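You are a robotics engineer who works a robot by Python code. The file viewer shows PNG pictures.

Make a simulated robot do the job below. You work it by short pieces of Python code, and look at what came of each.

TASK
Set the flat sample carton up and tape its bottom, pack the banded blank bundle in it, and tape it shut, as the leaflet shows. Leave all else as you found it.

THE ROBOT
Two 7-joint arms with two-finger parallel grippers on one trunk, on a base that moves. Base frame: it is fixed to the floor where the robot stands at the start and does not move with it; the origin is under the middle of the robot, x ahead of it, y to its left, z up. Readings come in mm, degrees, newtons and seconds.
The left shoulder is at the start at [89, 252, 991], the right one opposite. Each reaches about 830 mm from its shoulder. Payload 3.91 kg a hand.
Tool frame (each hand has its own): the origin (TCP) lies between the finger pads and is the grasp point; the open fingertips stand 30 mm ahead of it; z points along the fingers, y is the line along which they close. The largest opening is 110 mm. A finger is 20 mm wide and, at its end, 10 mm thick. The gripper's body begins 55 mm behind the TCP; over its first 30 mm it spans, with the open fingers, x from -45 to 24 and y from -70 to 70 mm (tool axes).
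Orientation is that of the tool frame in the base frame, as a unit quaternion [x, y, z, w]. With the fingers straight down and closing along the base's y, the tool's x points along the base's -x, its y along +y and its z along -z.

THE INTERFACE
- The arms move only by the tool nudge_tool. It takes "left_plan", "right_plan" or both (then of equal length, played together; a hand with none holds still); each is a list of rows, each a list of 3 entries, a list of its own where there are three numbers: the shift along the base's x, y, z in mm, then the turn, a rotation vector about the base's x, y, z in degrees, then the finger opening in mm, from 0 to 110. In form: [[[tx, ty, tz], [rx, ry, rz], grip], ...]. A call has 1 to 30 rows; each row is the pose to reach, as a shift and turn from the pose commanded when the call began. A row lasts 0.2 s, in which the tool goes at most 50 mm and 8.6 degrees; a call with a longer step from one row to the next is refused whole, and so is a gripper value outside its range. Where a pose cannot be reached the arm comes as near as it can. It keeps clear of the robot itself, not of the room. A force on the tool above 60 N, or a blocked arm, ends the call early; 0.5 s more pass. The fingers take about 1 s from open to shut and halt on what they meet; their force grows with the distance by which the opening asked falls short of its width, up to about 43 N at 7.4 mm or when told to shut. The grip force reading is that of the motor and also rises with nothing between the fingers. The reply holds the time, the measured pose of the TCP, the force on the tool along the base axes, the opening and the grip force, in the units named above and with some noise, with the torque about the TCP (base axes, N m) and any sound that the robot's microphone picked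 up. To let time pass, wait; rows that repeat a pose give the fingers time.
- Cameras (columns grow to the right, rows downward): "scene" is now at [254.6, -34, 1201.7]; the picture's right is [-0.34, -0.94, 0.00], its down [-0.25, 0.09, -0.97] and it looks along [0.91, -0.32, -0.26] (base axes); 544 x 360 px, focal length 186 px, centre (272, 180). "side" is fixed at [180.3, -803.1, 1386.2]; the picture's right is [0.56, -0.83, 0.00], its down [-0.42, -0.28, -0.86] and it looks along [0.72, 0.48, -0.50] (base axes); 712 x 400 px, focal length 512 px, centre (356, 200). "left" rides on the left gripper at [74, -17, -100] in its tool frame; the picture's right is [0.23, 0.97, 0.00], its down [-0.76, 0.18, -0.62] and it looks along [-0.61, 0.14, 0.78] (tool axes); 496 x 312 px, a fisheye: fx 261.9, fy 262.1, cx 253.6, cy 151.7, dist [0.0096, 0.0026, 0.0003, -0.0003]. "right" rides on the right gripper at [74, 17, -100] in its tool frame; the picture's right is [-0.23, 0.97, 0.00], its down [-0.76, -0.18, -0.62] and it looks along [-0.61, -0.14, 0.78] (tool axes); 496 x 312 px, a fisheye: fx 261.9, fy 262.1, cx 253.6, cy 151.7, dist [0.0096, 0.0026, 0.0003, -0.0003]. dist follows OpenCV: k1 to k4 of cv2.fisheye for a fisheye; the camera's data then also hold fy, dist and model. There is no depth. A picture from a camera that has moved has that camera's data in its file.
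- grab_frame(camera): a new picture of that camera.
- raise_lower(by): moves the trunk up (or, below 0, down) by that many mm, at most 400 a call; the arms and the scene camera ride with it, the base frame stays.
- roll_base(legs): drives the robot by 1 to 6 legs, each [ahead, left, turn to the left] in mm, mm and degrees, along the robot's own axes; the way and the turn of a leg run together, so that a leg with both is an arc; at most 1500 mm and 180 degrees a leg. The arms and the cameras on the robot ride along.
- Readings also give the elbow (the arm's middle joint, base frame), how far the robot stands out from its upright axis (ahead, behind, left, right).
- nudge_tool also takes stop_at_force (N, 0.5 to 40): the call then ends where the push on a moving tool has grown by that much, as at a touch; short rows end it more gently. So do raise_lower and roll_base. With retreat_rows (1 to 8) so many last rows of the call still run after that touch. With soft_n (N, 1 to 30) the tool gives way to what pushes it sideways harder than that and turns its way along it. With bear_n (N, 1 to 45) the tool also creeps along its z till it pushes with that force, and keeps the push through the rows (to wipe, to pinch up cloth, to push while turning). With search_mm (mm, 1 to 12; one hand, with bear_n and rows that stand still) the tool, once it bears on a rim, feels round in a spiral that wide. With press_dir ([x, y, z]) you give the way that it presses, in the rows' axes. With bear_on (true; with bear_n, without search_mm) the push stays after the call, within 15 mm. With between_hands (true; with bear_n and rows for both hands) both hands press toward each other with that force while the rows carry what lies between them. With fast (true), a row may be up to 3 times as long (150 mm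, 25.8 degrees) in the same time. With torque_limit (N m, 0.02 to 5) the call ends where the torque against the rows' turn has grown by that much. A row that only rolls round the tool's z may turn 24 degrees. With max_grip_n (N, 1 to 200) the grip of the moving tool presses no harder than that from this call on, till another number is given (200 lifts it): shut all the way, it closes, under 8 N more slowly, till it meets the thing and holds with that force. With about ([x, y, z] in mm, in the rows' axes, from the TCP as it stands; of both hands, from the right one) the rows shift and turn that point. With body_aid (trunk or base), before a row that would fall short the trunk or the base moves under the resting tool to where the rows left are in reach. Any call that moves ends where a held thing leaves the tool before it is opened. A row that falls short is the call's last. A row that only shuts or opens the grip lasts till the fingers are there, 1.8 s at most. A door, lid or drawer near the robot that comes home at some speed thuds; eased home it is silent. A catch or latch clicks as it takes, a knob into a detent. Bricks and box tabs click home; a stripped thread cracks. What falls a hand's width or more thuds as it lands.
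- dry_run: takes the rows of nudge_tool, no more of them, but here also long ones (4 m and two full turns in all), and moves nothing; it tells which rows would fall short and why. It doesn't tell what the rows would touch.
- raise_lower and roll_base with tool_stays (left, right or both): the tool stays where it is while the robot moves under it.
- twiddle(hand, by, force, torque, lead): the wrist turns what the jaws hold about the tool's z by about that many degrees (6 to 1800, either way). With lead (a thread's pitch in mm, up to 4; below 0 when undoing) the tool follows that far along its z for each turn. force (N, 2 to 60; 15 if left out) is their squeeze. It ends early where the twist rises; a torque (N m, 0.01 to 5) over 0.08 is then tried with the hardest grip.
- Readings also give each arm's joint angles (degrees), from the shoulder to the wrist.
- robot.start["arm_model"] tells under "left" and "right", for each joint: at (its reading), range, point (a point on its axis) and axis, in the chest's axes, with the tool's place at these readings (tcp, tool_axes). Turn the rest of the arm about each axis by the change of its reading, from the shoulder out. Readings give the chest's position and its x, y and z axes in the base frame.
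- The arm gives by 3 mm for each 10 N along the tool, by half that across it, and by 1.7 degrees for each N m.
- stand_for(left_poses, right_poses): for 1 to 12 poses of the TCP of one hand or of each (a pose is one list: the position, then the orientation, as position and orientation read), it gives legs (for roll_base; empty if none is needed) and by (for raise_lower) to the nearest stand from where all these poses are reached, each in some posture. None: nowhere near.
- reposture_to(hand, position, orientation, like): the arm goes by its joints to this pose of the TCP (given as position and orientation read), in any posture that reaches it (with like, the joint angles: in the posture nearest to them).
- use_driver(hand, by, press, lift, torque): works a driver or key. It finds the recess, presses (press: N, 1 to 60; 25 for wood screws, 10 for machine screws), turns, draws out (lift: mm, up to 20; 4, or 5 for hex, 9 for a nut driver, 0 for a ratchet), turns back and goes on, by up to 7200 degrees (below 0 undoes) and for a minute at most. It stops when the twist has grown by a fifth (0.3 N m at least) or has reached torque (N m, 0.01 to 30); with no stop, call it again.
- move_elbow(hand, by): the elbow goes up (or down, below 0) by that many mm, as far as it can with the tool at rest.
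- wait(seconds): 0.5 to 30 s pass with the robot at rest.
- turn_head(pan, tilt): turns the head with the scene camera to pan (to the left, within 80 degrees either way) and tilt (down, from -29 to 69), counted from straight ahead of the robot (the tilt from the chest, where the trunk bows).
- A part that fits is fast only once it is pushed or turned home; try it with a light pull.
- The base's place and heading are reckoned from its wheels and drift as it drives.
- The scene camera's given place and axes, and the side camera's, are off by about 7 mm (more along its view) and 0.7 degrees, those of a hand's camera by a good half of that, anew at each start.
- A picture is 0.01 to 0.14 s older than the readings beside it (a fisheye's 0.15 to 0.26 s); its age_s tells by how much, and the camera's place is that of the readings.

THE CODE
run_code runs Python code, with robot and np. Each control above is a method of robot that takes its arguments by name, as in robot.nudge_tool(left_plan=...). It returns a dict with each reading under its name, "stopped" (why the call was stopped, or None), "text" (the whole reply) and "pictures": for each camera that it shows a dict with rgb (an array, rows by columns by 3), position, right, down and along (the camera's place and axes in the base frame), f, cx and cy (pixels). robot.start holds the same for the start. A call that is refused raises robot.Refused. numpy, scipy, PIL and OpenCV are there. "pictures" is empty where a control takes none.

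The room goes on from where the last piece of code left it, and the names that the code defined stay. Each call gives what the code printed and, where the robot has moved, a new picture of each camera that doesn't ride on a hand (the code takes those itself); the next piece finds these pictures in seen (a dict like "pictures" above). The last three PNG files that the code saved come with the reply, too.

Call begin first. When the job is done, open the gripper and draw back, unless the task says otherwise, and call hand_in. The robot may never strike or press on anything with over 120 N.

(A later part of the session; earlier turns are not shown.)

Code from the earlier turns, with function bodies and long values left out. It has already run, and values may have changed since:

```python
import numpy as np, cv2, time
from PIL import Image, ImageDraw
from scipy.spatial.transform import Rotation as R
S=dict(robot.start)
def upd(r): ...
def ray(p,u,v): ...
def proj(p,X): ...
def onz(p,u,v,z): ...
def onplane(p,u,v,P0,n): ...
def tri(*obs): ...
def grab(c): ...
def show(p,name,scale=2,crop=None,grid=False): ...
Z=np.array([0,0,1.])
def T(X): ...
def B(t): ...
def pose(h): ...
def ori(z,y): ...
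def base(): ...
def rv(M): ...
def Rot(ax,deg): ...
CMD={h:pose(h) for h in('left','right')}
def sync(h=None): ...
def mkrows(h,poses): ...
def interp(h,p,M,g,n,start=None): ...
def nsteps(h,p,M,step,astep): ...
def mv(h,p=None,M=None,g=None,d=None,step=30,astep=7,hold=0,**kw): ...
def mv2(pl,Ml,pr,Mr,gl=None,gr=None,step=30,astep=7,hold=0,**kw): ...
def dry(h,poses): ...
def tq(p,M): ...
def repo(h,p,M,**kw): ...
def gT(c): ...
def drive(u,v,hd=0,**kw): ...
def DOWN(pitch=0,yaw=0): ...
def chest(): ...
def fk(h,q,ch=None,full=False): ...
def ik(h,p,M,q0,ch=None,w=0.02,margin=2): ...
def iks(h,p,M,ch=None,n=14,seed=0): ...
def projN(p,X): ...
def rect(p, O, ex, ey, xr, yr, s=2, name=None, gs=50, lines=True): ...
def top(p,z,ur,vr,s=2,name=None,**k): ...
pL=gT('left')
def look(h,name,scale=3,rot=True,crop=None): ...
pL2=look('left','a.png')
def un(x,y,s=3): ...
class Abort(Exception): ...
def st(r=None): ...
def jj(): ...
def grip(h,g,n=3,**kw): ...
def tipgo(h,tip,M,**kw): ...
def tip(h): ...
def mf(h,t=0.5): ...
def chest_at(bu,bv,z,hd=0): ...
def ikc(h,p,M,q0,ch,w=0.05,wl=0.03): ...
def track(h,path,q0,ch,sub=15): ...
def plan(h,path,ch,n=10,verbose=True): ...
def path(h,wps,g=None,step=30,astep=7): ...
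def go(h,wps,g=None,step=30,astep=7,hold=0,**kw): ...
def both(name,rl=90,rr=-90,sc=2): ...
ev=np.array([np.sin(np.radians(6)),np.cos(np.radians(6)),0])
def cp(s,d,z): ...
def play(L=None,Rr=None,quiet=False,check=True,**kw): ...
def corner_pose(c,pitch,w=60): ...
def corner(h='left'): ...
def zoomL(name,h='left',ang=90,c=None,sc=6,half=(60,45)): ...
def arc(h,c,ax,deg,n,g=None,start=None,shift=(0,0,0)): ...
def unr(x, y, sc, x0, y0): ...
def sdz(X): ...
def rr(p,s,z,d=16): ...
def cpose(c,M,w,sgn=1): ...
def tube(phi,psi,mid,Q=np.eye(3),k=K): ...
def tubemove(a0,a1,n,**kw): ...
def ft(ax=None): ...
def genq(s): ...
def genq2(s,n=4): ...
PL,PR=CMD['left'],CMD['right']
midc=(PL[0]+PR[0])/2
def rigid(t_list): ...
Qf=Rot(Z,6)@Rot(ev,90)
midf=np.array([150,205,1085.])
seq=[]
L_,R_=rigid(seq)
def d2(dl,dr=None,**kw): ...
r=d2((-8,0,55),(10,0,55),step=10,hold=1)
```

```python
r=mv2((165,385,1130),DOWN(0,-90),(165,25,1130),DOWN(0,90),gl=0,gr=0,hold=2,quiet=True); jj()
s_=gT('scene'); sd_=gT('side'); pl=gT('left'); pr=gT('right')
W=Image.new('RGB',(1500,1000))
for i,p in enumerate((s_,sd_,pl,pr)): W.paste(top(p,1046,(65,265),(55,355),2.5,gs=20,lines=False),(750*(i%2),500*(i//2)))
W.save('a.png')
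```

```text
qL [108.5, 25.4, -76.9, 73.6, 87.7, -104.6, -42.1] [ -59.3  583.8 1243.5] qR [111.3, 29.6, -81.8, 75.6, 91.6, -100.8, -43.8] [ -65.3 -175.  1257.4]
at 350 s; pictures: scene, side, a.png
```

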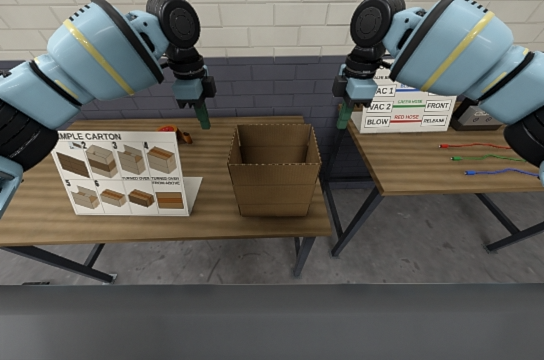

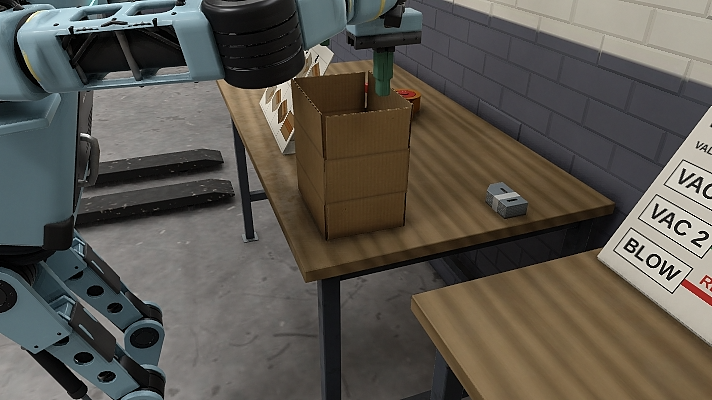

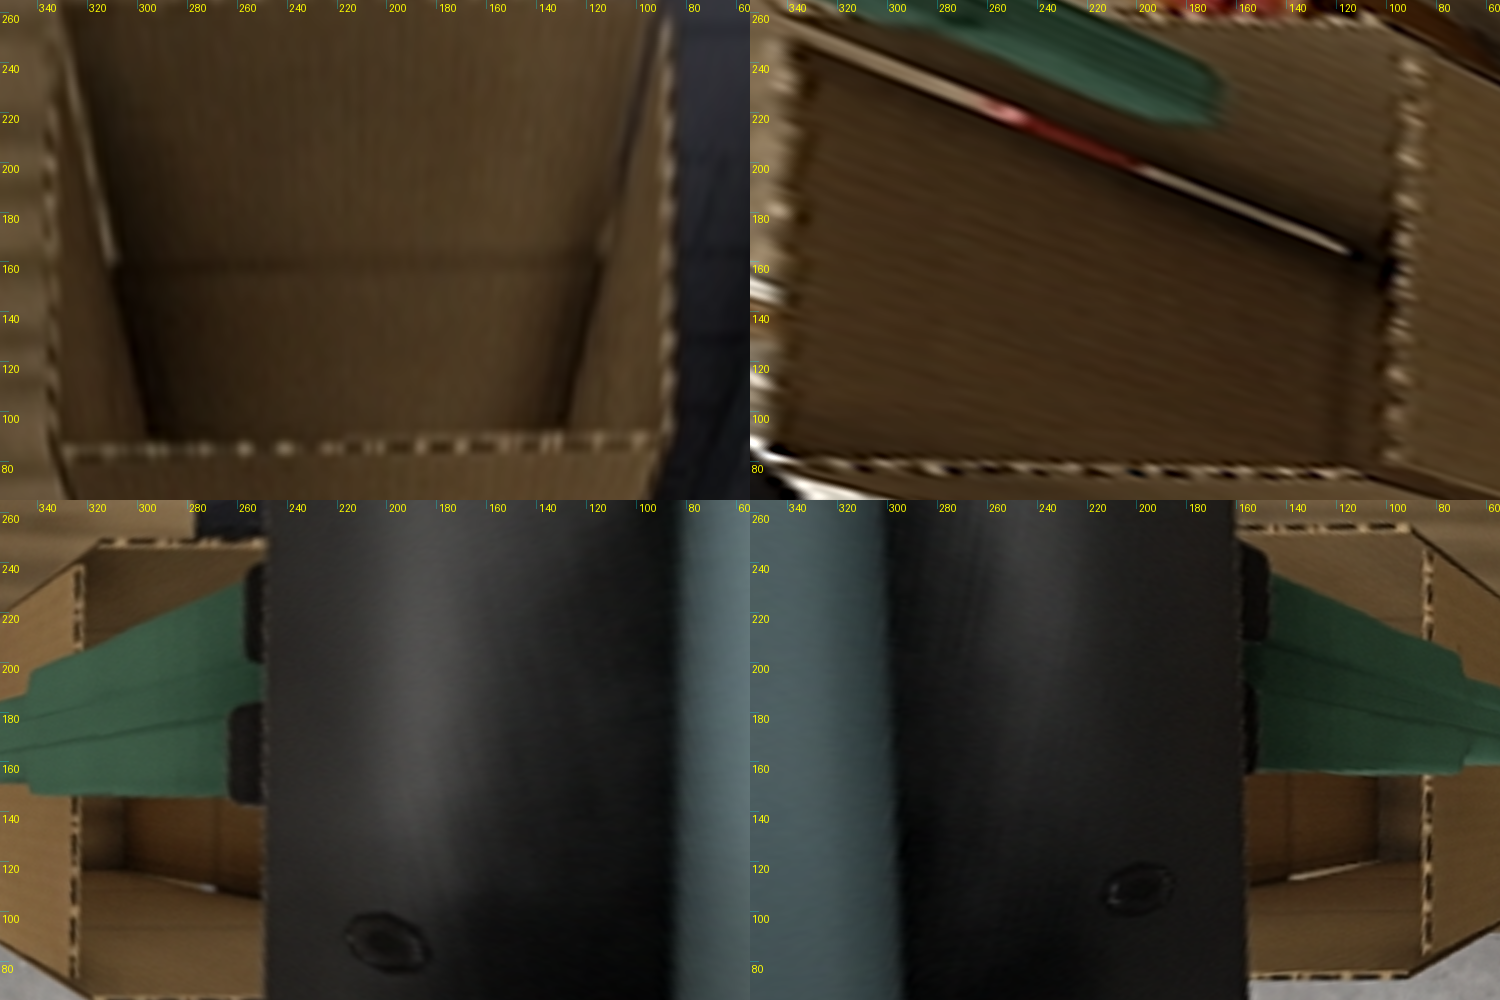

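```python
BC=np.array([160,204.,0]); HZ=965.
def push_pose(hinge,inw,gam,rho,tilt,h,extra=0):
    # hinge point, inward unit vector, flap angle from upright, tip radius, hand tilt; camera points outward
    g=np.radians(gam); t=np.radians(tilt); inw=np.array(inw,float)
    er=np.sin(g)*inw+np.cos(g)*Z; en=-np.cos(g)*inw+np.sin(g)*Z
    z=np.sin(t)*inw-np.cos(t)*Z; x=-np.cos(t)*inw-np.sin(t)*Z
    M=np.array([x,np.cross(z,x),z]).T
    tipc=np.array(hinge,float)+rho*er+(1.5+extra+10*abs(np.cos(g+t)))*en
    return tipc-30*z,M
HLm=np.array([159,324.3,HZ]); HRm=np.array([161,84,HZ])
def minor(gam,extra=0,rho=58,tilt=20):
    return push_pose(HLm,(0,-1,0),gam,rho,tilt,'left',extra),push_pose(HRm,(0,1,0),gam,rho,tilt,'right',extra)
def fold2(f,g0,g1,stepd=5,**kw):
    n=max(1,int(np.ceil(abs(g1-g0)/stepd))); L=[];Rr=[]
    for g in np.linspace(g0,g1,n+1)[1:]:
        l,r_=f(g); L.append((*l,0)); Rr.append((*r_,0))
    return play(L,Rr,**kw)
l,r_=minor(0,15)
r=mv2(l[0]+[0,0,60],l[1],r_[0]+[0,0,60],r_[1],quiet=True)
r=mv2(l[0],l[1],r_[0],r_[1],step=12,quiet=True); jj()
l,r_=minor(0); r=mv2(l[0],l[1],r_[0],r_[1],step=4,quiet=True); ft()
for g0,g1 in ((0,15),(15,30),(30,60)):
    fold2(minor,g0,g1,quiet=True); print(g1,end=' '); ft()
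```

```text
qL [94.6, 31.5, -70.9, 79.9, 91.5, -87.1, -43.0] [ -79.2  616.4 1179.1] qR [98.0, 35.2, -76.4, 79.7, 96.5, -84.0, -46.2] [ -82.2 -204.7 1193. ]
l [0.3 1.  0.2] [-0.02, -0.01, 0.0] r [ 0.2 -1.1 -0.1] [-0.02, -0.04, 0.0]
15 l [0.1 3.3 0.6] [0.09, 0.01, 0.0] r [ 0.2 -3.4  1.7] [-0.06, 0.02, 0.01]
30 l [-0.1  4.4  0.6] [0.08, 0.04, 0.03] r [ 0.  -4.   0.4] [-0.07, 0.01, -0.02]
60 l [-0.4  3.   1.8] [0.05, 0.04, -0.02] r [ 0.1 -3.3  2.2] [-0.04, 0.01, -0.01]
at 360 s; pictures: scene, side
```

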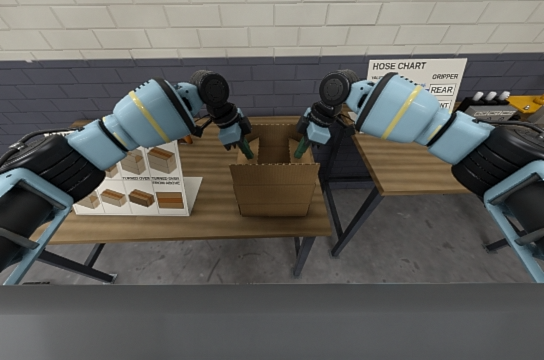

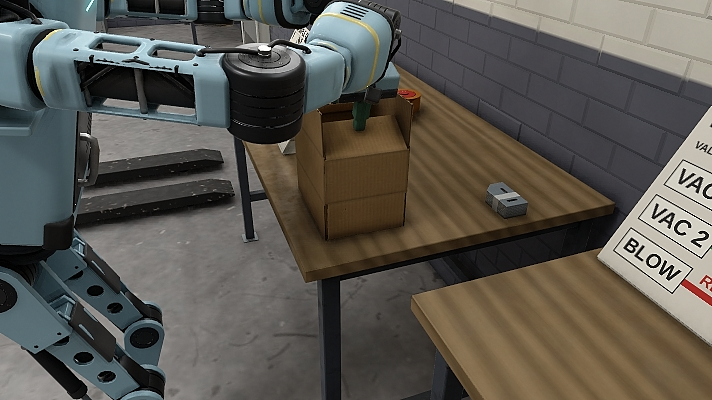

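```python
for g0,g1 in ((60,90),(90,105),(105,120)):
    fold2(minor,g0,g1,quiet=True); print(g1,end=' '); ft()
    if max(np.linalg.norm(S['left_mean force']),np.linalg.norm(S['right_mean force']))>9: break
gcur=g1
pl,pr=both('a.png',90,-90,1.3)
for g in (105,95,85,75):
    if g<gcur: fold2(minor,gcur,g,quiet=True); gcur=g; print(g,end=' '); ft()
```

```text
90 l [0.1 1.5 3.7] [0.07, 0.02, 0.0] r [-0.1 -0.3  3.6] [-0.01, 0.01, -0.04]
  off left [-2.3 -2.3  3.2] 0.5
  off right [-0.9  1.3  4.1] 0.1
105 l [0.2 1.8 3.8] [0.04, 0.01, -0.01] r [ 0.2 -1.5  3.8] [-0.04, 0.02, 0.02]
120 l [ 0.1 -0.   3.9] [-0.02, 0.01, 0.02] r [0.3 0.4 4.3] [0.03, -0.0, -0.02]
105 l [-0.6 -1.1  2.1] [-0.04, 0.02, 0.0] r [0.3 1.1 1.8] [0.04, -0.03, -0.01]
95 l [-0.4  0.5  1.3] [0.01, 0.03, -0.02] r [-0.3 -0.5  1. ] [-0.02, 0.01, -0.02]
85 l [ 0.2 -0.3  0.5] [0.01, 0.05, 0.03] r [-0.1  0.1  0.5] [-0.0, -0.01, 0.0]
75 l [ 0.  -0.1 -0. ] [-0.0, -0.05, -0.02] r [-0.1  0.3  0.4] [-0.02, 0.01, 0.02]
at 370 s; pictures: scene, side, a.png
```

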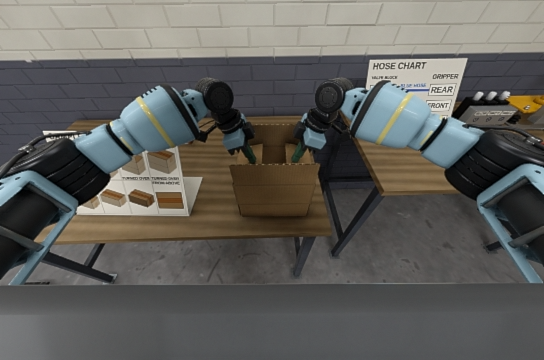

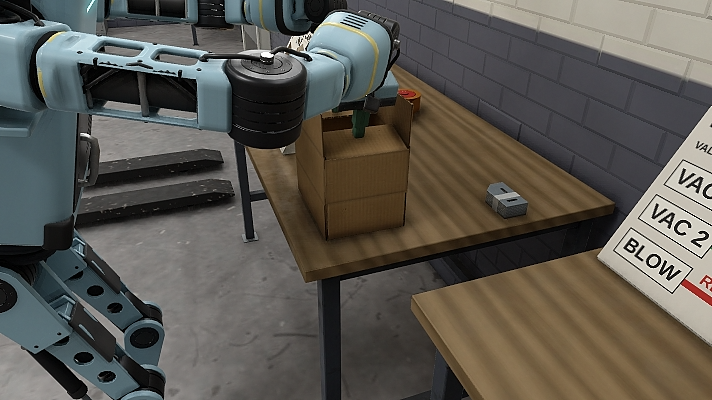

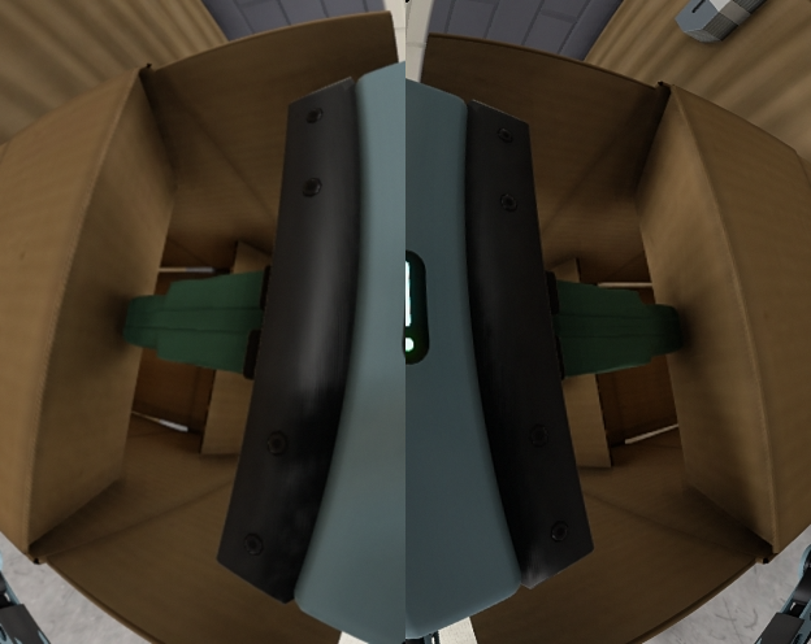

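```python
fold2(minor,gcur,120,quiet=True); fold2(minor,120,134,stepd=3.5,quiet=True); ft()
r=upd(robot.wait(seconds=10)); ft()
fold2(minor,134,100,quiet=True); ft()
fold2(minor,100,90,quiet=True); ft()
fold2(minor,90,80,quiet=True); ft()
r=d2((0,30,110),(0,-30,110),step=15,quiet=True)
pl,pr=both('a.png',90,-90,1.3)
show(gT('side'),'b.png',4,(270,50,450,250))
```

```text
l [-0.1 -2.8  3.4] [-0.07, -0.0, -0.01] r [0.1 2.4 3.1] [0.11, 0.0, 0.0]
l [-0.  -1.7  2.6] [-0.07, -0.02, 0.0] r [0.  1.7 2.6] [0.06, -0.05, 0.02]
l [ 0.   0.2 -0.3] [-0.01, 0.03, -0.03] r [-0.2 -0.3 -0.4] [0.04, 0.02, 0.0]
l [ 0.1 -0.3  0.5] [-0.01, -0.02, 0.01] r [ 0.  -0.1 -0. ] [-0.02, 0.01, -0.03]
l [-0.2 -0.1 -0.2] [-0.02, 0.03, 0.01] r [-0.1 -0.1  0.4] [-0.05, -0.02, -0.03]
at 391 s; pictures: scene, side, a.png, b.png
```

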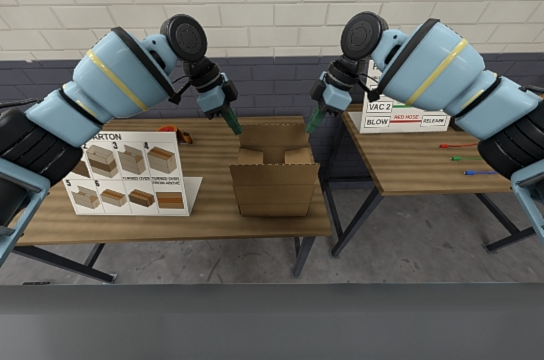

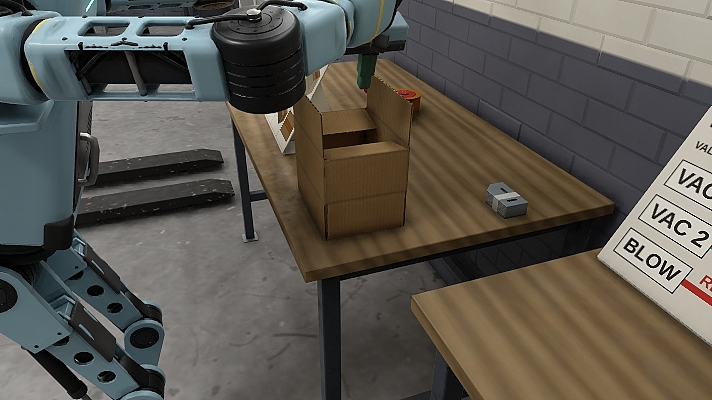

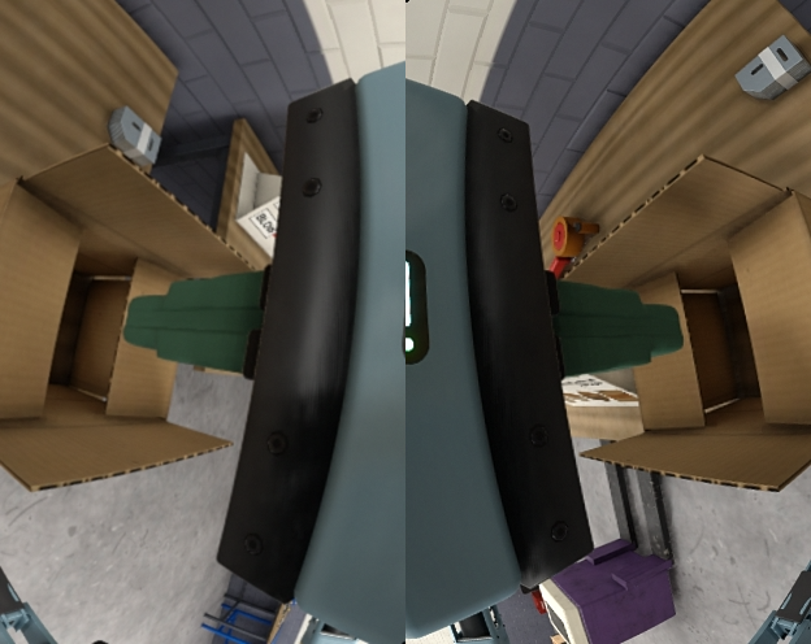

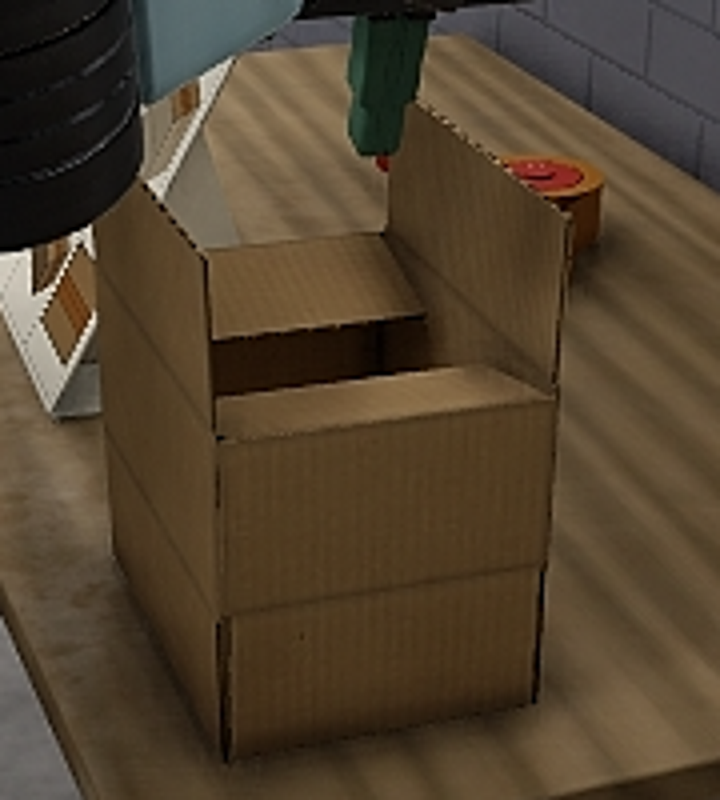

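```python
print('h end',tri((pL,*un(455,790)),(pL2,*un(118,636))),'h front',tri((pL,*un(681,804)),(pL2,*un(346,663))))
print('h end near',tri((pL,*un(449,812)),(pL2,*un(102,662))),'front near',tri((pL,*un(680,830)),(pL2,*un(340,698))))
def gunR(t,phi):
    t=np.array(t,float); f=np.radians(phi); ex=-(np.cos(f)*t+np.sin(f)*Z); ey=-np.sin(f)*t+np.cos(f)*Z
    return np.array([ex,ey,np.cross(ex,ey)]).T
def grasp_in_gun(beta,gx=-205,gy=26,gz=5):
    b=np.radians(beta); z=np.array([np.sin(b),0,-np.cos(b)]); y=np.array([0,1.,0]); return np.array([gx,gy,gz],float),np.array([np.cross(y,z),y,z]).T
def hand_for(roller,Rg,gg): return np.array(roller,float)+Rg@gg[0],Rg@gg[1]
def tapepath(c,psi,ztop,gg):
    t=Rot(Z,-psi)@np.array([-1.,0,0]); c=np.array([c[0],c[1],0.])
    return [hand_for(c+s*t+Z*(ztop+dz),gunR(t,ph),gg) for s,dz,ph in [(-133,-55,97),(-121,12,90),(-40,12,80),(121,12,45),(133,-75,45),(133,-75,72)]]
gg=grasp_in_gun(45)
t0=time.time()
for psi in (0,30,50,70):
    for bu,bv in ((-400,215),(-300,215),(-400,100)):
        res=plan('right',tapepath((160,190),psi,968,gg),chest_at(bu,bv,1230),n=6,verbose=False)
        print(psi,bu,bv,[(round(e,1),round(m)) for e,m,o in res[:2]])
print(time.time()-t0)
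```

```text
h end (array([475.6, 913.5, 820. ]), [0.0, 0.0]) h front (array([501.1, 790.3, 827.3]), [0.2, 0.2])
h end near (array([461.1, 910.9, 820.7]), [0.5, 0.5]) front near (array([488.3, 787.4, 822.5]), [0.1, 0.1])
0 -400 215 []
0 -300 215 [(np.float64(168.6), 1), (np.float64(168.7), 1)]
0 -400 100 []
30 -400 215 [(np.float64(0.1), 13), (np.float64(0.1), 12)]
30 -300 215 [(np.float64(0.2), 1), (np.float64(0.2), 1)]
30 -400 100 [(np.float64(0.2), 2), (np.float64(0.2), 1)]
50 -400 215 [(np.float64(0.1), 3), (np.float64(0.1), 1)]
50 -300 215 [(np.float64(30.5), 1), (np.float64(30.5), 1)]
50 -400 100 [(np.float64(83.1), 1), (np.float64(84.1), 1)]
70 -400 215 [(np.float64(57.1), 1), (np.float64(57.2), 1)]
70 -300 215 [(np.float64(84.4), 1), (np.float64(84.4), 1)]
70 -400 100 [(np.float64(190.2), 1), (np.float64(190.3), 1)]
40.40748691558838
at 391 s; pictures: none, as the robot has not moved
```

```python
res=plan('right',tapepath((160,190),30,968,gg),chest_at(-400,215,1230),n=8,verbose=2)
q00=res[0][2][0][0]
def evalp(h,pth,q0,ch):
    q=ikc(h,np.array(pth[0][0],float),pth[0][1],q0,ch,w=0.01)[0]; o=track(h,pth,q,ch); return round(max(x[1][1] for x in o),1),round(min(x[1][0] for x in o)),o
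for zt,cz in ((968,1230),(886,1230),(886,1170)):
  for psi in (25,35,45):
    print(zt,cz,psi,[((bu,bv),*[float(x) for x in evalp('right',tapepath((160,190),psi,zt,gg),q00,chest_at(bu,bv,cz))[:2]]) for bu,bv in ((-400,215),(-450,260),(-400,300),(-450,330))])
```

```text
right err 0.1 margin 13
    [106  16 -87  35 -56  64 -46] [33.  0.] [ -37. -101. 1233.]
    [115  24 -91  57 -62  58 -32] [47.  0.] [ -53. -146. 1277.]
    [121  32 -96  94 -87  47   1] [49.  0.] [ -77. -189. 1303.]
    [ 126    0  -99  131 -137   91   59] [13.  0.] [ -52.   -7. 1338.]
    [ 119   -8 -112  129 -148   92   69] [15.  0.] [ -46.   34. 1296.]
    [ 119   20 -103  126 -133   60   57] [18.  0.] [ -49. -121. 1296.]
right err 0.1 margin 12
    [ 97  13 -51  35 -90  74 -43] [33.  0.] [ -35.  -87. 1195.]
    [ 98  19 -53  57 -95  75 -28] [40.  0.] [ -42. -124. 1204.]
    [  92   26  -55   94 -110   74   -3] [41.  0.] [ -58. -159. 1174.]
    [ 110    1  -90  131 -145  101   46] [13.  0.] [ -32.  -14. 1254.]
    [ 112   -5 -108  129 -152   96   62] [12.  0.] [ -36.   19. 1255.]
    [ 111   21  -95  126 -134   66   50] [18.  0.] [ -44. -127. 1253.]
968 1230 25 [((-400, 215), 5.6, 7.0), ((-450, 260), 64.0, 3.0), ((-400, 300), 42.5, 1.0), ((-450, 330), 71.2, 1.0)]
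968 1230 35 [((-400, 215), 0.1, 11.0), ((-450, 260), 20.7, 9.0), ((-400, 300), 0.1, 4.0), ((-450, 330), 30.6, 7.0)]
968 1230 45 [((-400, 215), 0.1, 4.0), ((-450, 260), 0.1, 15.0), ((-400, 300), 0.1, 16.0), ((-450, 330), 0.1, 18.0)]
886 1230 25 [((-400, 215), 8.4, 1.0), ((-450, 260), 66.8, 1.0), ((-400, 300), 29.7, 1.0), ((-450, 330), 74.0, 1.0)]
886 1230 35 [((-400, 215), 0.1, 8.0), ((-450, 260), 23.6, 4.0), ((-400, 300), 0.1, 2.0), ((-450, 330), 33.5, 1.0)]
886 1230 45 [((-400, 215), 0.1, 2.0), ((-450, 260), 0.2, 12.0), ((-400, 300), 0.1, 13.0), ((-450, 330), 0.2, 8.0)]
886 1170 25 [((-400, 215), 0.1, 5.0), ((-450, 260), 38.1, 1.0), ((-400, 300), 61.0, 1.0), ((-450, 330), 45.6, 1.0)]
886 1170 35 [((-400, 215), 0.1, 8.0), ((-450, 260), 0.1, 12.0), ((-400, 300), 0.1, 2.0), ((-450, 330), 5.1, 3.0)]
886 1170 45 [((-400, 215), 0.1, 2.0), ((-450, 260), 0.1, 13.0), ((-400, 300), 0.1, 12.0), ((-450, 330), 0.1, 15.0)]
at 391 s; pictures: none, as the robot has not moved
```

```python
r=mv2((130,480,1150),DOWN(10,-90),(72,204,1110),DOWN(0,90),gr=50,hold=2,quiet=True)
pr=gT('right'); top(pr,1050,(30,290),(100,380),2.5,'a.png',gs=20,lines=False)
```

```text
at 393 s; pictures: scene, side, a.png
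```

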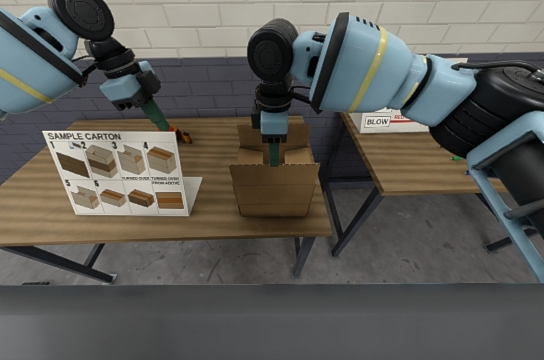

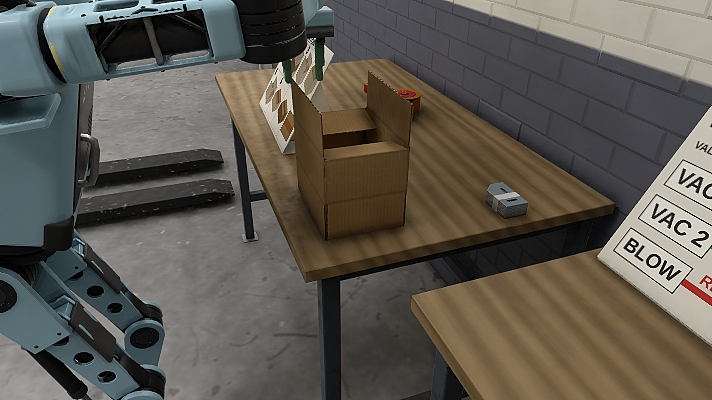

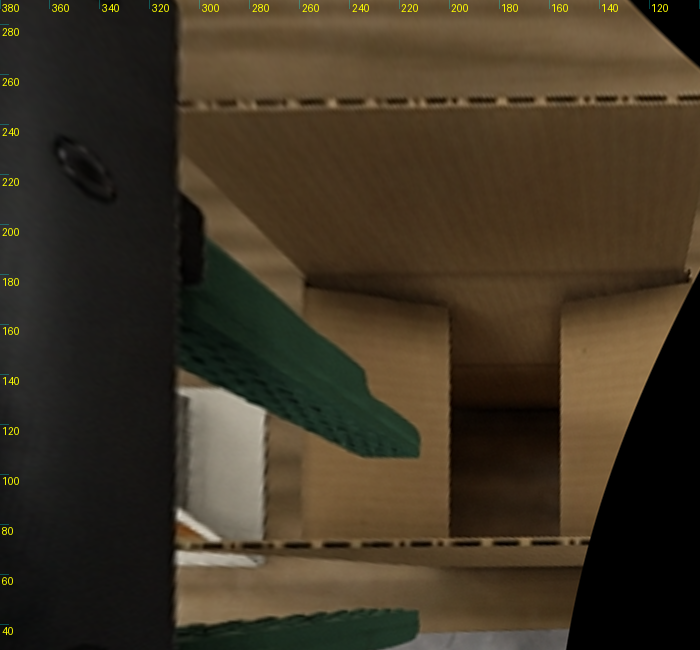

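```python
r=mv('right',(72,204,1040),step=12,stop_at_force=3,quiet=True)
r=grip('right',0,quiet=True); print(S['right_width'])
x=arc('right',(160,204,1040),Z,45,18,shift=(0,-14,0))
r=play(Rr=x+[x[-1]],quiet=True); ft()
r=grip('right',30,quiet=True)
r=mv('right',d=(0,0,70),step=15,hold=1,quiet=True)
pr=gT('right')
TT=np.array([-1,1,0])/np.sqrt(2); WW=np.array([1,1,0])/np.sqrt(2); BC=np.array([160,190.,0])
def boxview(p,z,name=None,s=2.5,**k): return rect(p,BC+Z*z,TT,WW,(150,-150),(110,-110),s,name,gs=20,lines=False,**k)
W=Image.new('RGB',(1500,550)); W.paste(boxview(pr,1050),(0,0)); W.paste(boxview(pr,966),(750,0)); W.save('a.png')
```

```text
2.7
l [ 0.7 -0.1 -0.1] [0.01, -0.02, 0.01] r [0.2 0.3 0.2] [-0.01, 0.02, -0.03]
at 405 s; pictures: scene, side, a.png
```

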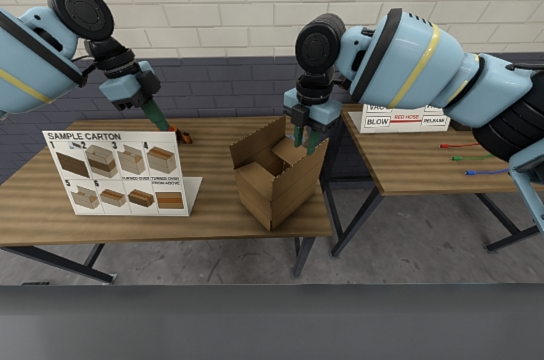

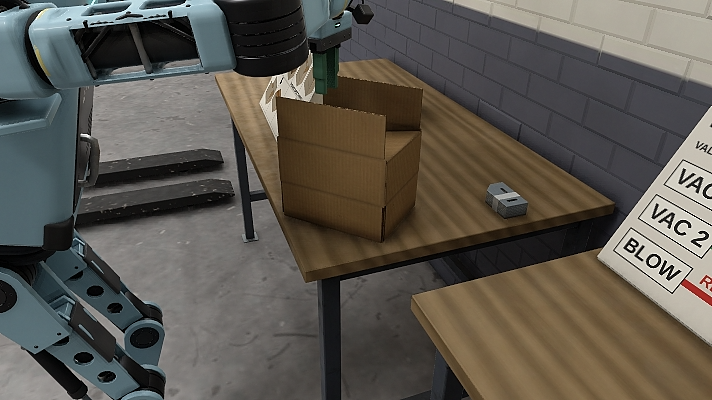

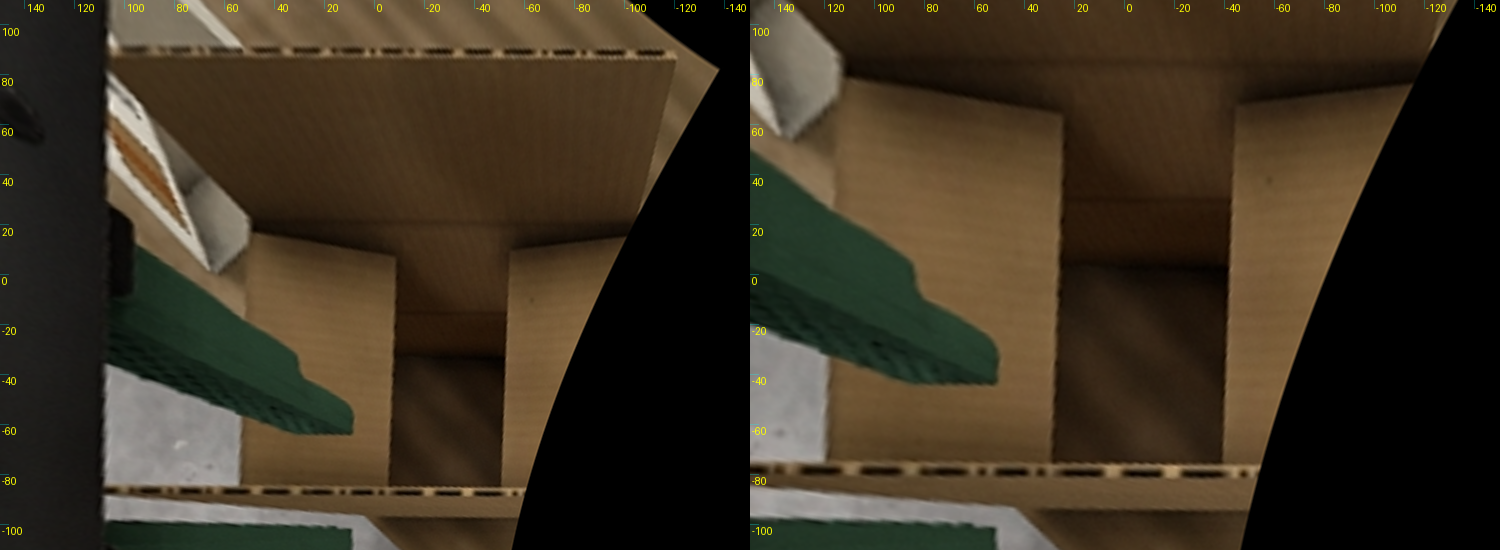

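```python
def lholds(c,psi,zt):
    t=Rot(Z,-psi)@np.array([-1.,0,0]); w=np.cross(t,Z); c=np.array([c[0],c[1],zt])
    M1=DOWN(35,-psi); M2=DOWN(20,-psi-90)
    return [(c+20*t-30*M1[:,2],M1),(c+40*t+40*w+Z*60-30*M2[:,2],M2),(c+30*t+62*w-30*M2[:,2],M2)]
qL0=np.array([95,31,-71,80,91,-87,-43.])
for zt,cz in ((968,1220),(886,1170)):
  for psi in (40,45,52):
    o=[]
    for bu,bv in ((-380,260),(-380,320),(-350,320),(-350,380)):
        ch=chest_at(bu,bv,cz)
        o.append(((bu,bv),*[float(x) for x in evalp('right',tapepath((155,190),psi,zt,gg),q00,ch)[:2]],'|',*[float(x) for x in evalp('left',lholds((155,190),psi,zt),qL0,ch)[:2]]))
    print(zt,psi,o)
```

```text
968 40 [((-380, 260), 0.1, 10.0, '|', 0.1, 19.0), ((-380, 320), 0.1, 4.0, '|', 0.1, 18.0), ((-350, 320), 0.1, 1.0, '|', 0.0, 20.0), ((-350, 380), 57.8, 1.0, '|', 0.1, 12.0)]
968 45 [((-380, 260), 0.1, 7.0, '|', 0.1, 18.0), ((-380, 320), 0.1, 9.0, '|', 0.1, 14.0), ((-350, 320), 0.1, 4.0, '|', 0.1, 21.0), ((-350, 380), 20.2, 1.0, '|', 0.2, 8.0)]
968 52 [((-380, 260), 0.1, 3.0, '|', 0.1, 17.0), ((-380, 320), 0.1, 11.0, '|', 4.6, 4.0), ((-350, 320), 0.1, 7.0, '|', 0.1, 17.0), ((-350, 380), 0.1, 2.0, '|', 7.8, 1.0)]
886 40 [((-380, 260), 0.1, 6.0, '|', 0.0, 20.0), ((-380, 320), 0.1, 2.0, '|', 0.1, 21.0), ((-350, 320), 15.6, 1.0, '|', 0.0, 21.0), ((-350, 380), 70.3, 1.0, '|', 0.1, 15.0)]
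886 45 [((-380, 260), 0.1, 4.0, '|', 0.0, 19.0), ((-380, 320), 0.1, 6.0, '|', 0.1, 18.0), ((-350, 320), 0.1, 2.0, '|', 0.0, 21.0), ((-350, 380), 38.5, 1.0, '|', 0.1, 11.0)]
886 52 [((-380, 260), 0.1, 1.0, '|', 0.1, 18.0), ((-380, 320), 0.1, 8.0, '|', 0.2, 12.0), ((-350, 320), 0.1, 3.0, '|', 0.1, 19.0), ((-350, 380), 7.3, 1.0, '|', 0.3, 4.0)]
at 405 s; pictures: none, as the robot has not moved
```

```python
r=mv2((100,400,1170),DOWN(10,-110),(30,60,1130),DOWN(10,70),gr=0,quiet=True)
r=drive(-325,295)
def major(gam,extra=0,rho=52,tl=24,tr=34,zh=None):
    zh=HZ+2 if zh is None else zh
    return push_pose(BC+84*WW+Z*zh,-WW,gam,rho,tl,'left',extra),push_pose(BC-82*WW+Z*zh,WW,gam,rho,tr,'right',extra)
l,r_=major(0,20)
r=mv2(l[0]+[0,0,75],l[1],r_[0]+[0,0,75],r_[1],quiet=True); jj()
r=mv2(l[0],l[1],r_[0],r_[1],step=12,quiet=True); jj()
l,r_=major(0,2); r=mv2(l[0],l[1],r_[0],r_[1],step=4,quiet=True); ft()
for g0,g1 in ((0,20),(20,50),(50,75)):
    fold2(major,g0,g1,quiet=True); print(g1,end=' '); ft()
```

```text
base [-324.6  292.5    0.1] None
qL [108.8, -10.8, -70.9, 19.4, 97.4, -104.5, -101.1] [  25.3  458.1 1251. ] qR [103.7, 66.8, -76.8, 136.3, 83.0, -67.6, 26.9] [-137.5 -252.5 1229.8]
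qL [100.9, -7.5, -71.3, 26.2, 94.5, -99.2, -100.1] [  29.1  474.2 1209.7] qR [93.4, 67.6, -81.8, 137.3, 69.3, -60.5, 28.2] [-143.2 -256.9 1198.2]
l [0.4 0.7 0.2] [0.03, -0.03, 0.0] r [-1.5 -0.7 -0. ] [-0.05, 0.01, 0.0]
20 l [5.1 4.7 1.5] [0.11, -0.08, 0.0] r [-4.8 -4.9 -0.3] [-0.11, 0.13, 0.02]
50 l [4.5 3.4 2.1] [0.01, -0.04, 0.0] r [-3.5 -5.   2.3] [-0.05, 0.04, -0.02]
  off right [-2.3 -1.4  3.3] 0.3
75 l [2.2 4.6 5.7] [0.11, -0.05, -0.03] r [-3.8 -4.1  5.3] [-0.08, 0.11, -0.02]
at 421 s; pictures: scene, side
```

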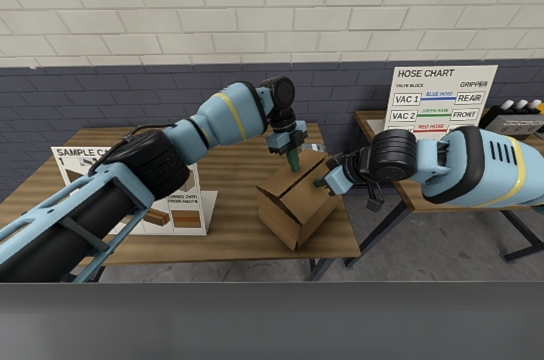

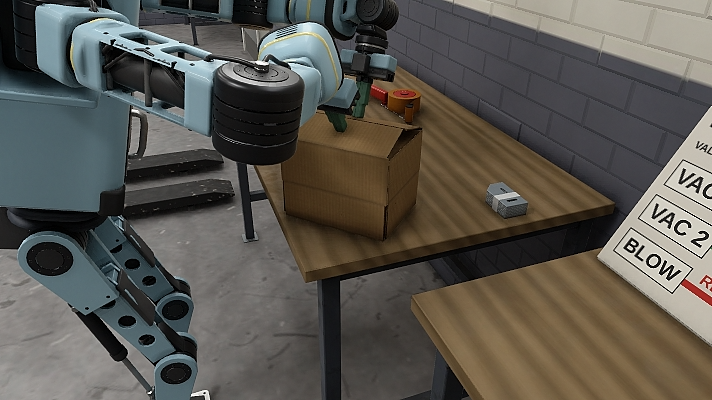

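```python
gcur=75
for g in (85,90,94,98,102,106):
    fold2(major,gcur,g,stepd=2.5,quiet=True); gcur=g; print(g,tip('left')[2].round(1),tip('right')[2].round(1),end=' '); ft()
    if max(S['left_mean force'][2],S['right_mean force'][2])>11: break
pl,pr=both('a.png',0,0,1.5)
show(gT('side'),'b.png',4,(270,80,450,250))
```

```text
off left [1.1 0.7 4. ] 0.2
  off right [-2.7 -2.   4.6] 0.2
85 980.3 982.4 l [2.4 3.6 5.2] [0.12, -0.07, -0.01] r [-3.8 -2.2  6.5] [-0.05, 0.06, 0.01]
  off left [1.6 1.5 3.6] 0.2
90 976.2 977.6 l [1.5 2.9 5.3] [0.09, -0.04, 0.01] r [-3.2 -3.   5.9] [-0.06, 0.07, 0.04]
  off right [-2.3 -0.9  3.9] 0.3
94 972.3 974.9 l [2.8 1.7 4.9] [0.02, -0.08, 0.03] r [-2.7 -3.3  5.8] [-0.05, 0.03, -0.01]
  off left [-0.1  0.3  6.5] 0.2
  off right [-0.5 -0.6  6.3] 0.4
98 973.0 974.2 l [ 1.7  1.6 11.7] [0.09, -0.05, 0.01] r [-0.4 -3.9  8.8] [-0.05, -0.06, -0.04]
at 426 s; pictures: scene, side, a.png, b.png
```

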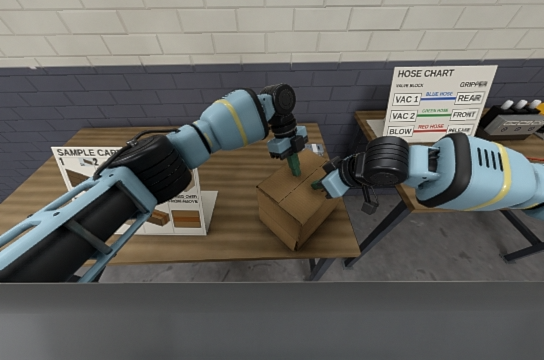

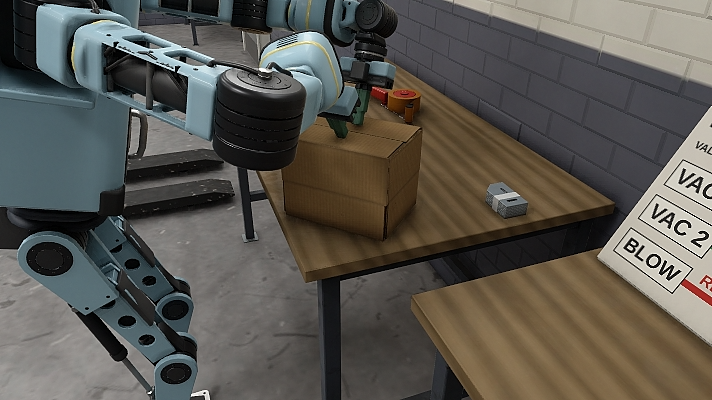

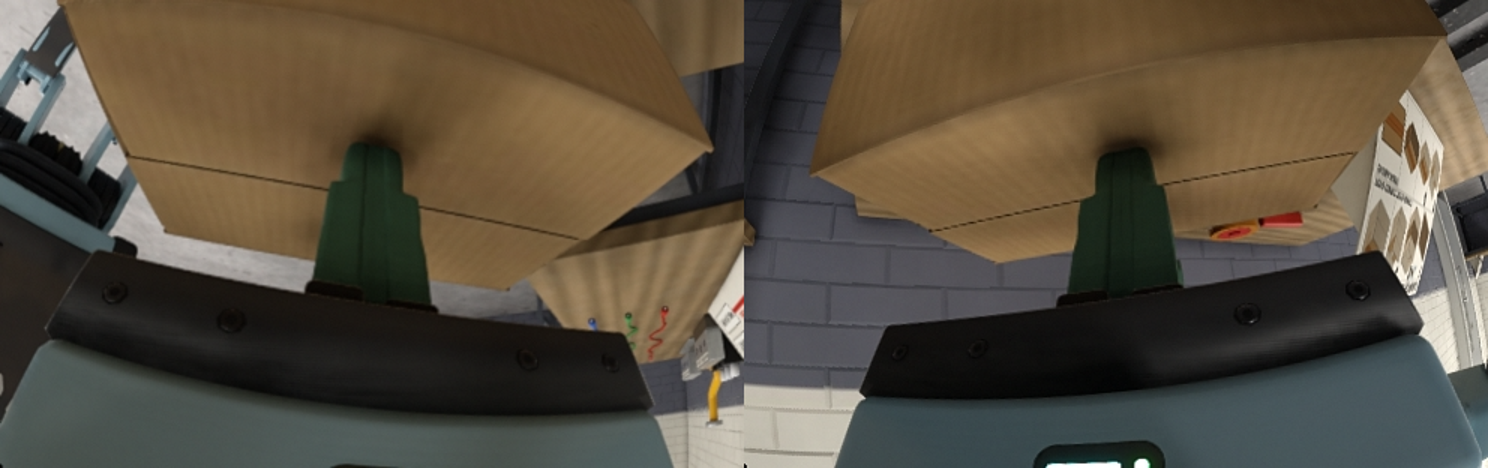

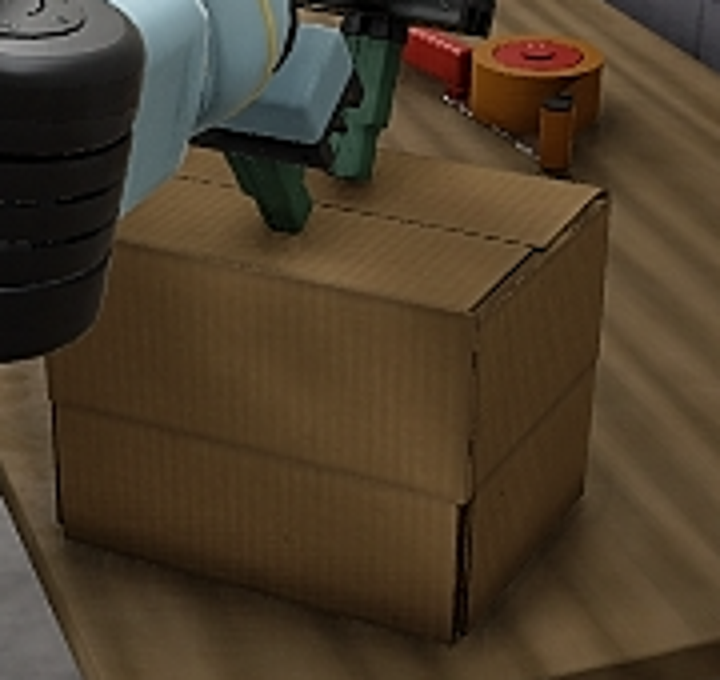

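```python
def topviews(z,name='a.png'):
    pl=gT('left'); pr=gT('right'); W=Image.new('RGB',(1500,550)); W.paste(boxview(pl,z),(0,0)); W.paste(boxview(pr,z),(750,0)); W.save(name); return pl,pr
topviews(969,'a.png')
r=d2(5*TT,-5*TT,step=1,quiet=True); ft()
topviews(969,'b.png')
r=upd(robot.wait(seconds=30)); r=upd(robot.wait(seconds=30)); ft()
```

```text
off left [ 2.6 -0.7  5.5] 0.8
  off right [-3.   0.9  5.1] 0.6
l [ 4.6 -2.8  9.9] [-0.08, -0.12, 0.02] r [-4.9  1.5  9. ] [0.15, 0.12, 0.07]
l [ 3.  -0.5 10.1] [-0.03, -0.05, -0.01] r [-3.5  1.1  8.2] [0.11, 0.07, 0.09]
at 489 s; pictures: scene, side, a.png, b.png
```

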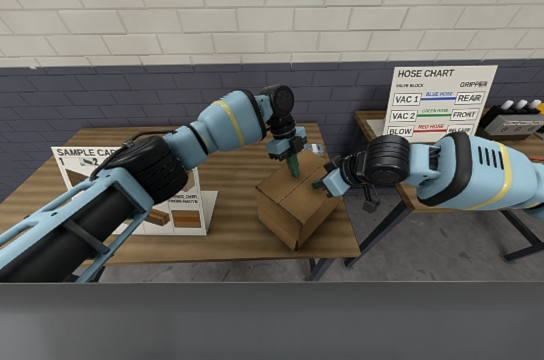

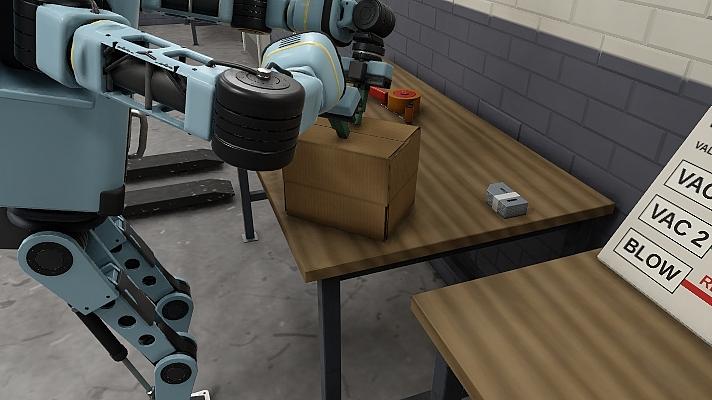

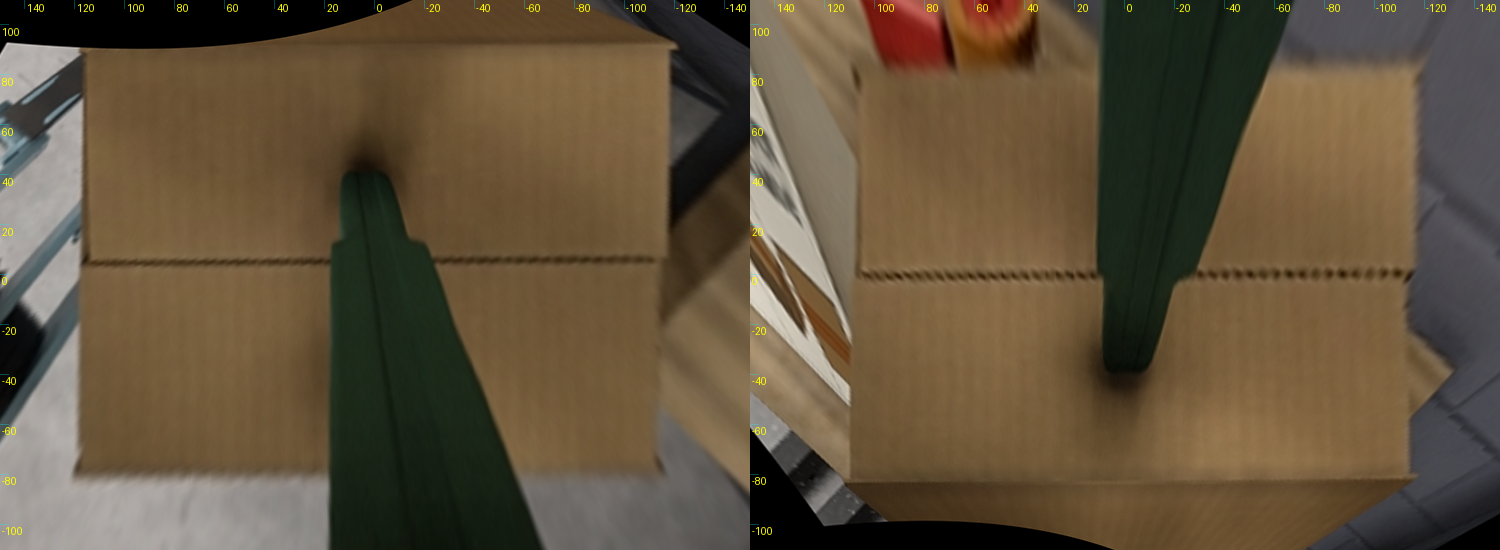

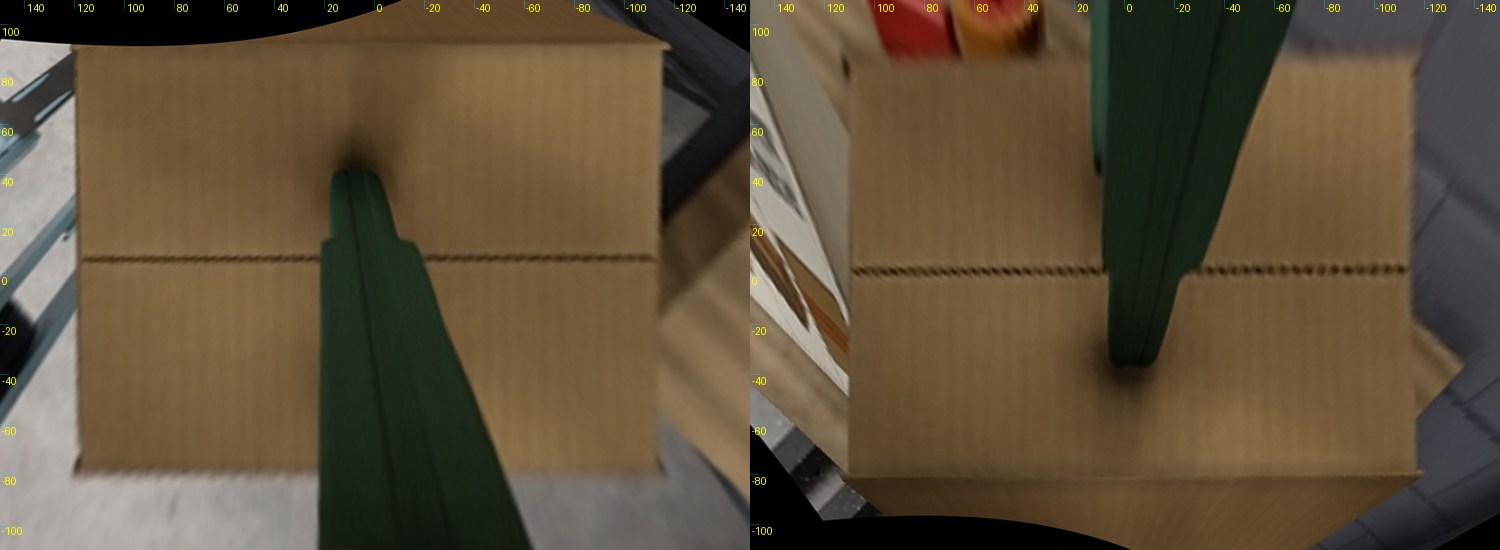

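```python
BC=BC+3*WW
def major(gam,extra=0,rho=52,tl=24,tr=34,zh=None):
    zh=HZ+2 if zh is None else zh
    return push_pose(BC+82*WW+3*TT+Z*zh,-WW,gam,rho,tl,'left',extra),push_pose(BC-83*WW-3*TT+Z*zh,WW,gam,rho,tr,'right',extra)
gcur=96
for g in (88,80,72,64,56):
    fold2(major,gcur,g,stepd=3,quiet=True); gcur=g; print(g,end=' '); ft()
r=d2(20*WW+60*Z,-20*WW+60*Z,step=12,quiet=True)
show(gT('side'),'b.png',4,(270,80,450,250))
```

```text
88 l [-1.1  0.7  2.7] [-0.01, 0.08, 0.01] r [ 0.7 -0.4  2.5] [-0.02, -0.03, -0.02]
80 l [ 1.4 -0.3  2. ] [-0.04, -0.07, -0.01] r [-1.2 -1.8  2.5] [-0.0, -0.01, 0.02]
72 l [0.2 0.5 0.6] [0.01, -0.0, 0.03] r [ 0.1 -0.5  0.4] [-0.03, -0.02, -0.01]
64 l [-0.1  0.1 -0.3] [0.02, 0.03, 0.03] r [-0.4 -0.2  0.2] [-0.02, -0.02, 0.0]
56 l [-0.4 -0.1  0.6] [-0.02, -0.0, 0.03] r [-0.7  0.2  0. ] [0.05, 0.02, 0.02]
  off right [-3.2 -0.8  3. ] 0.0
at 499 s; pictures: scene, side, b.png
```

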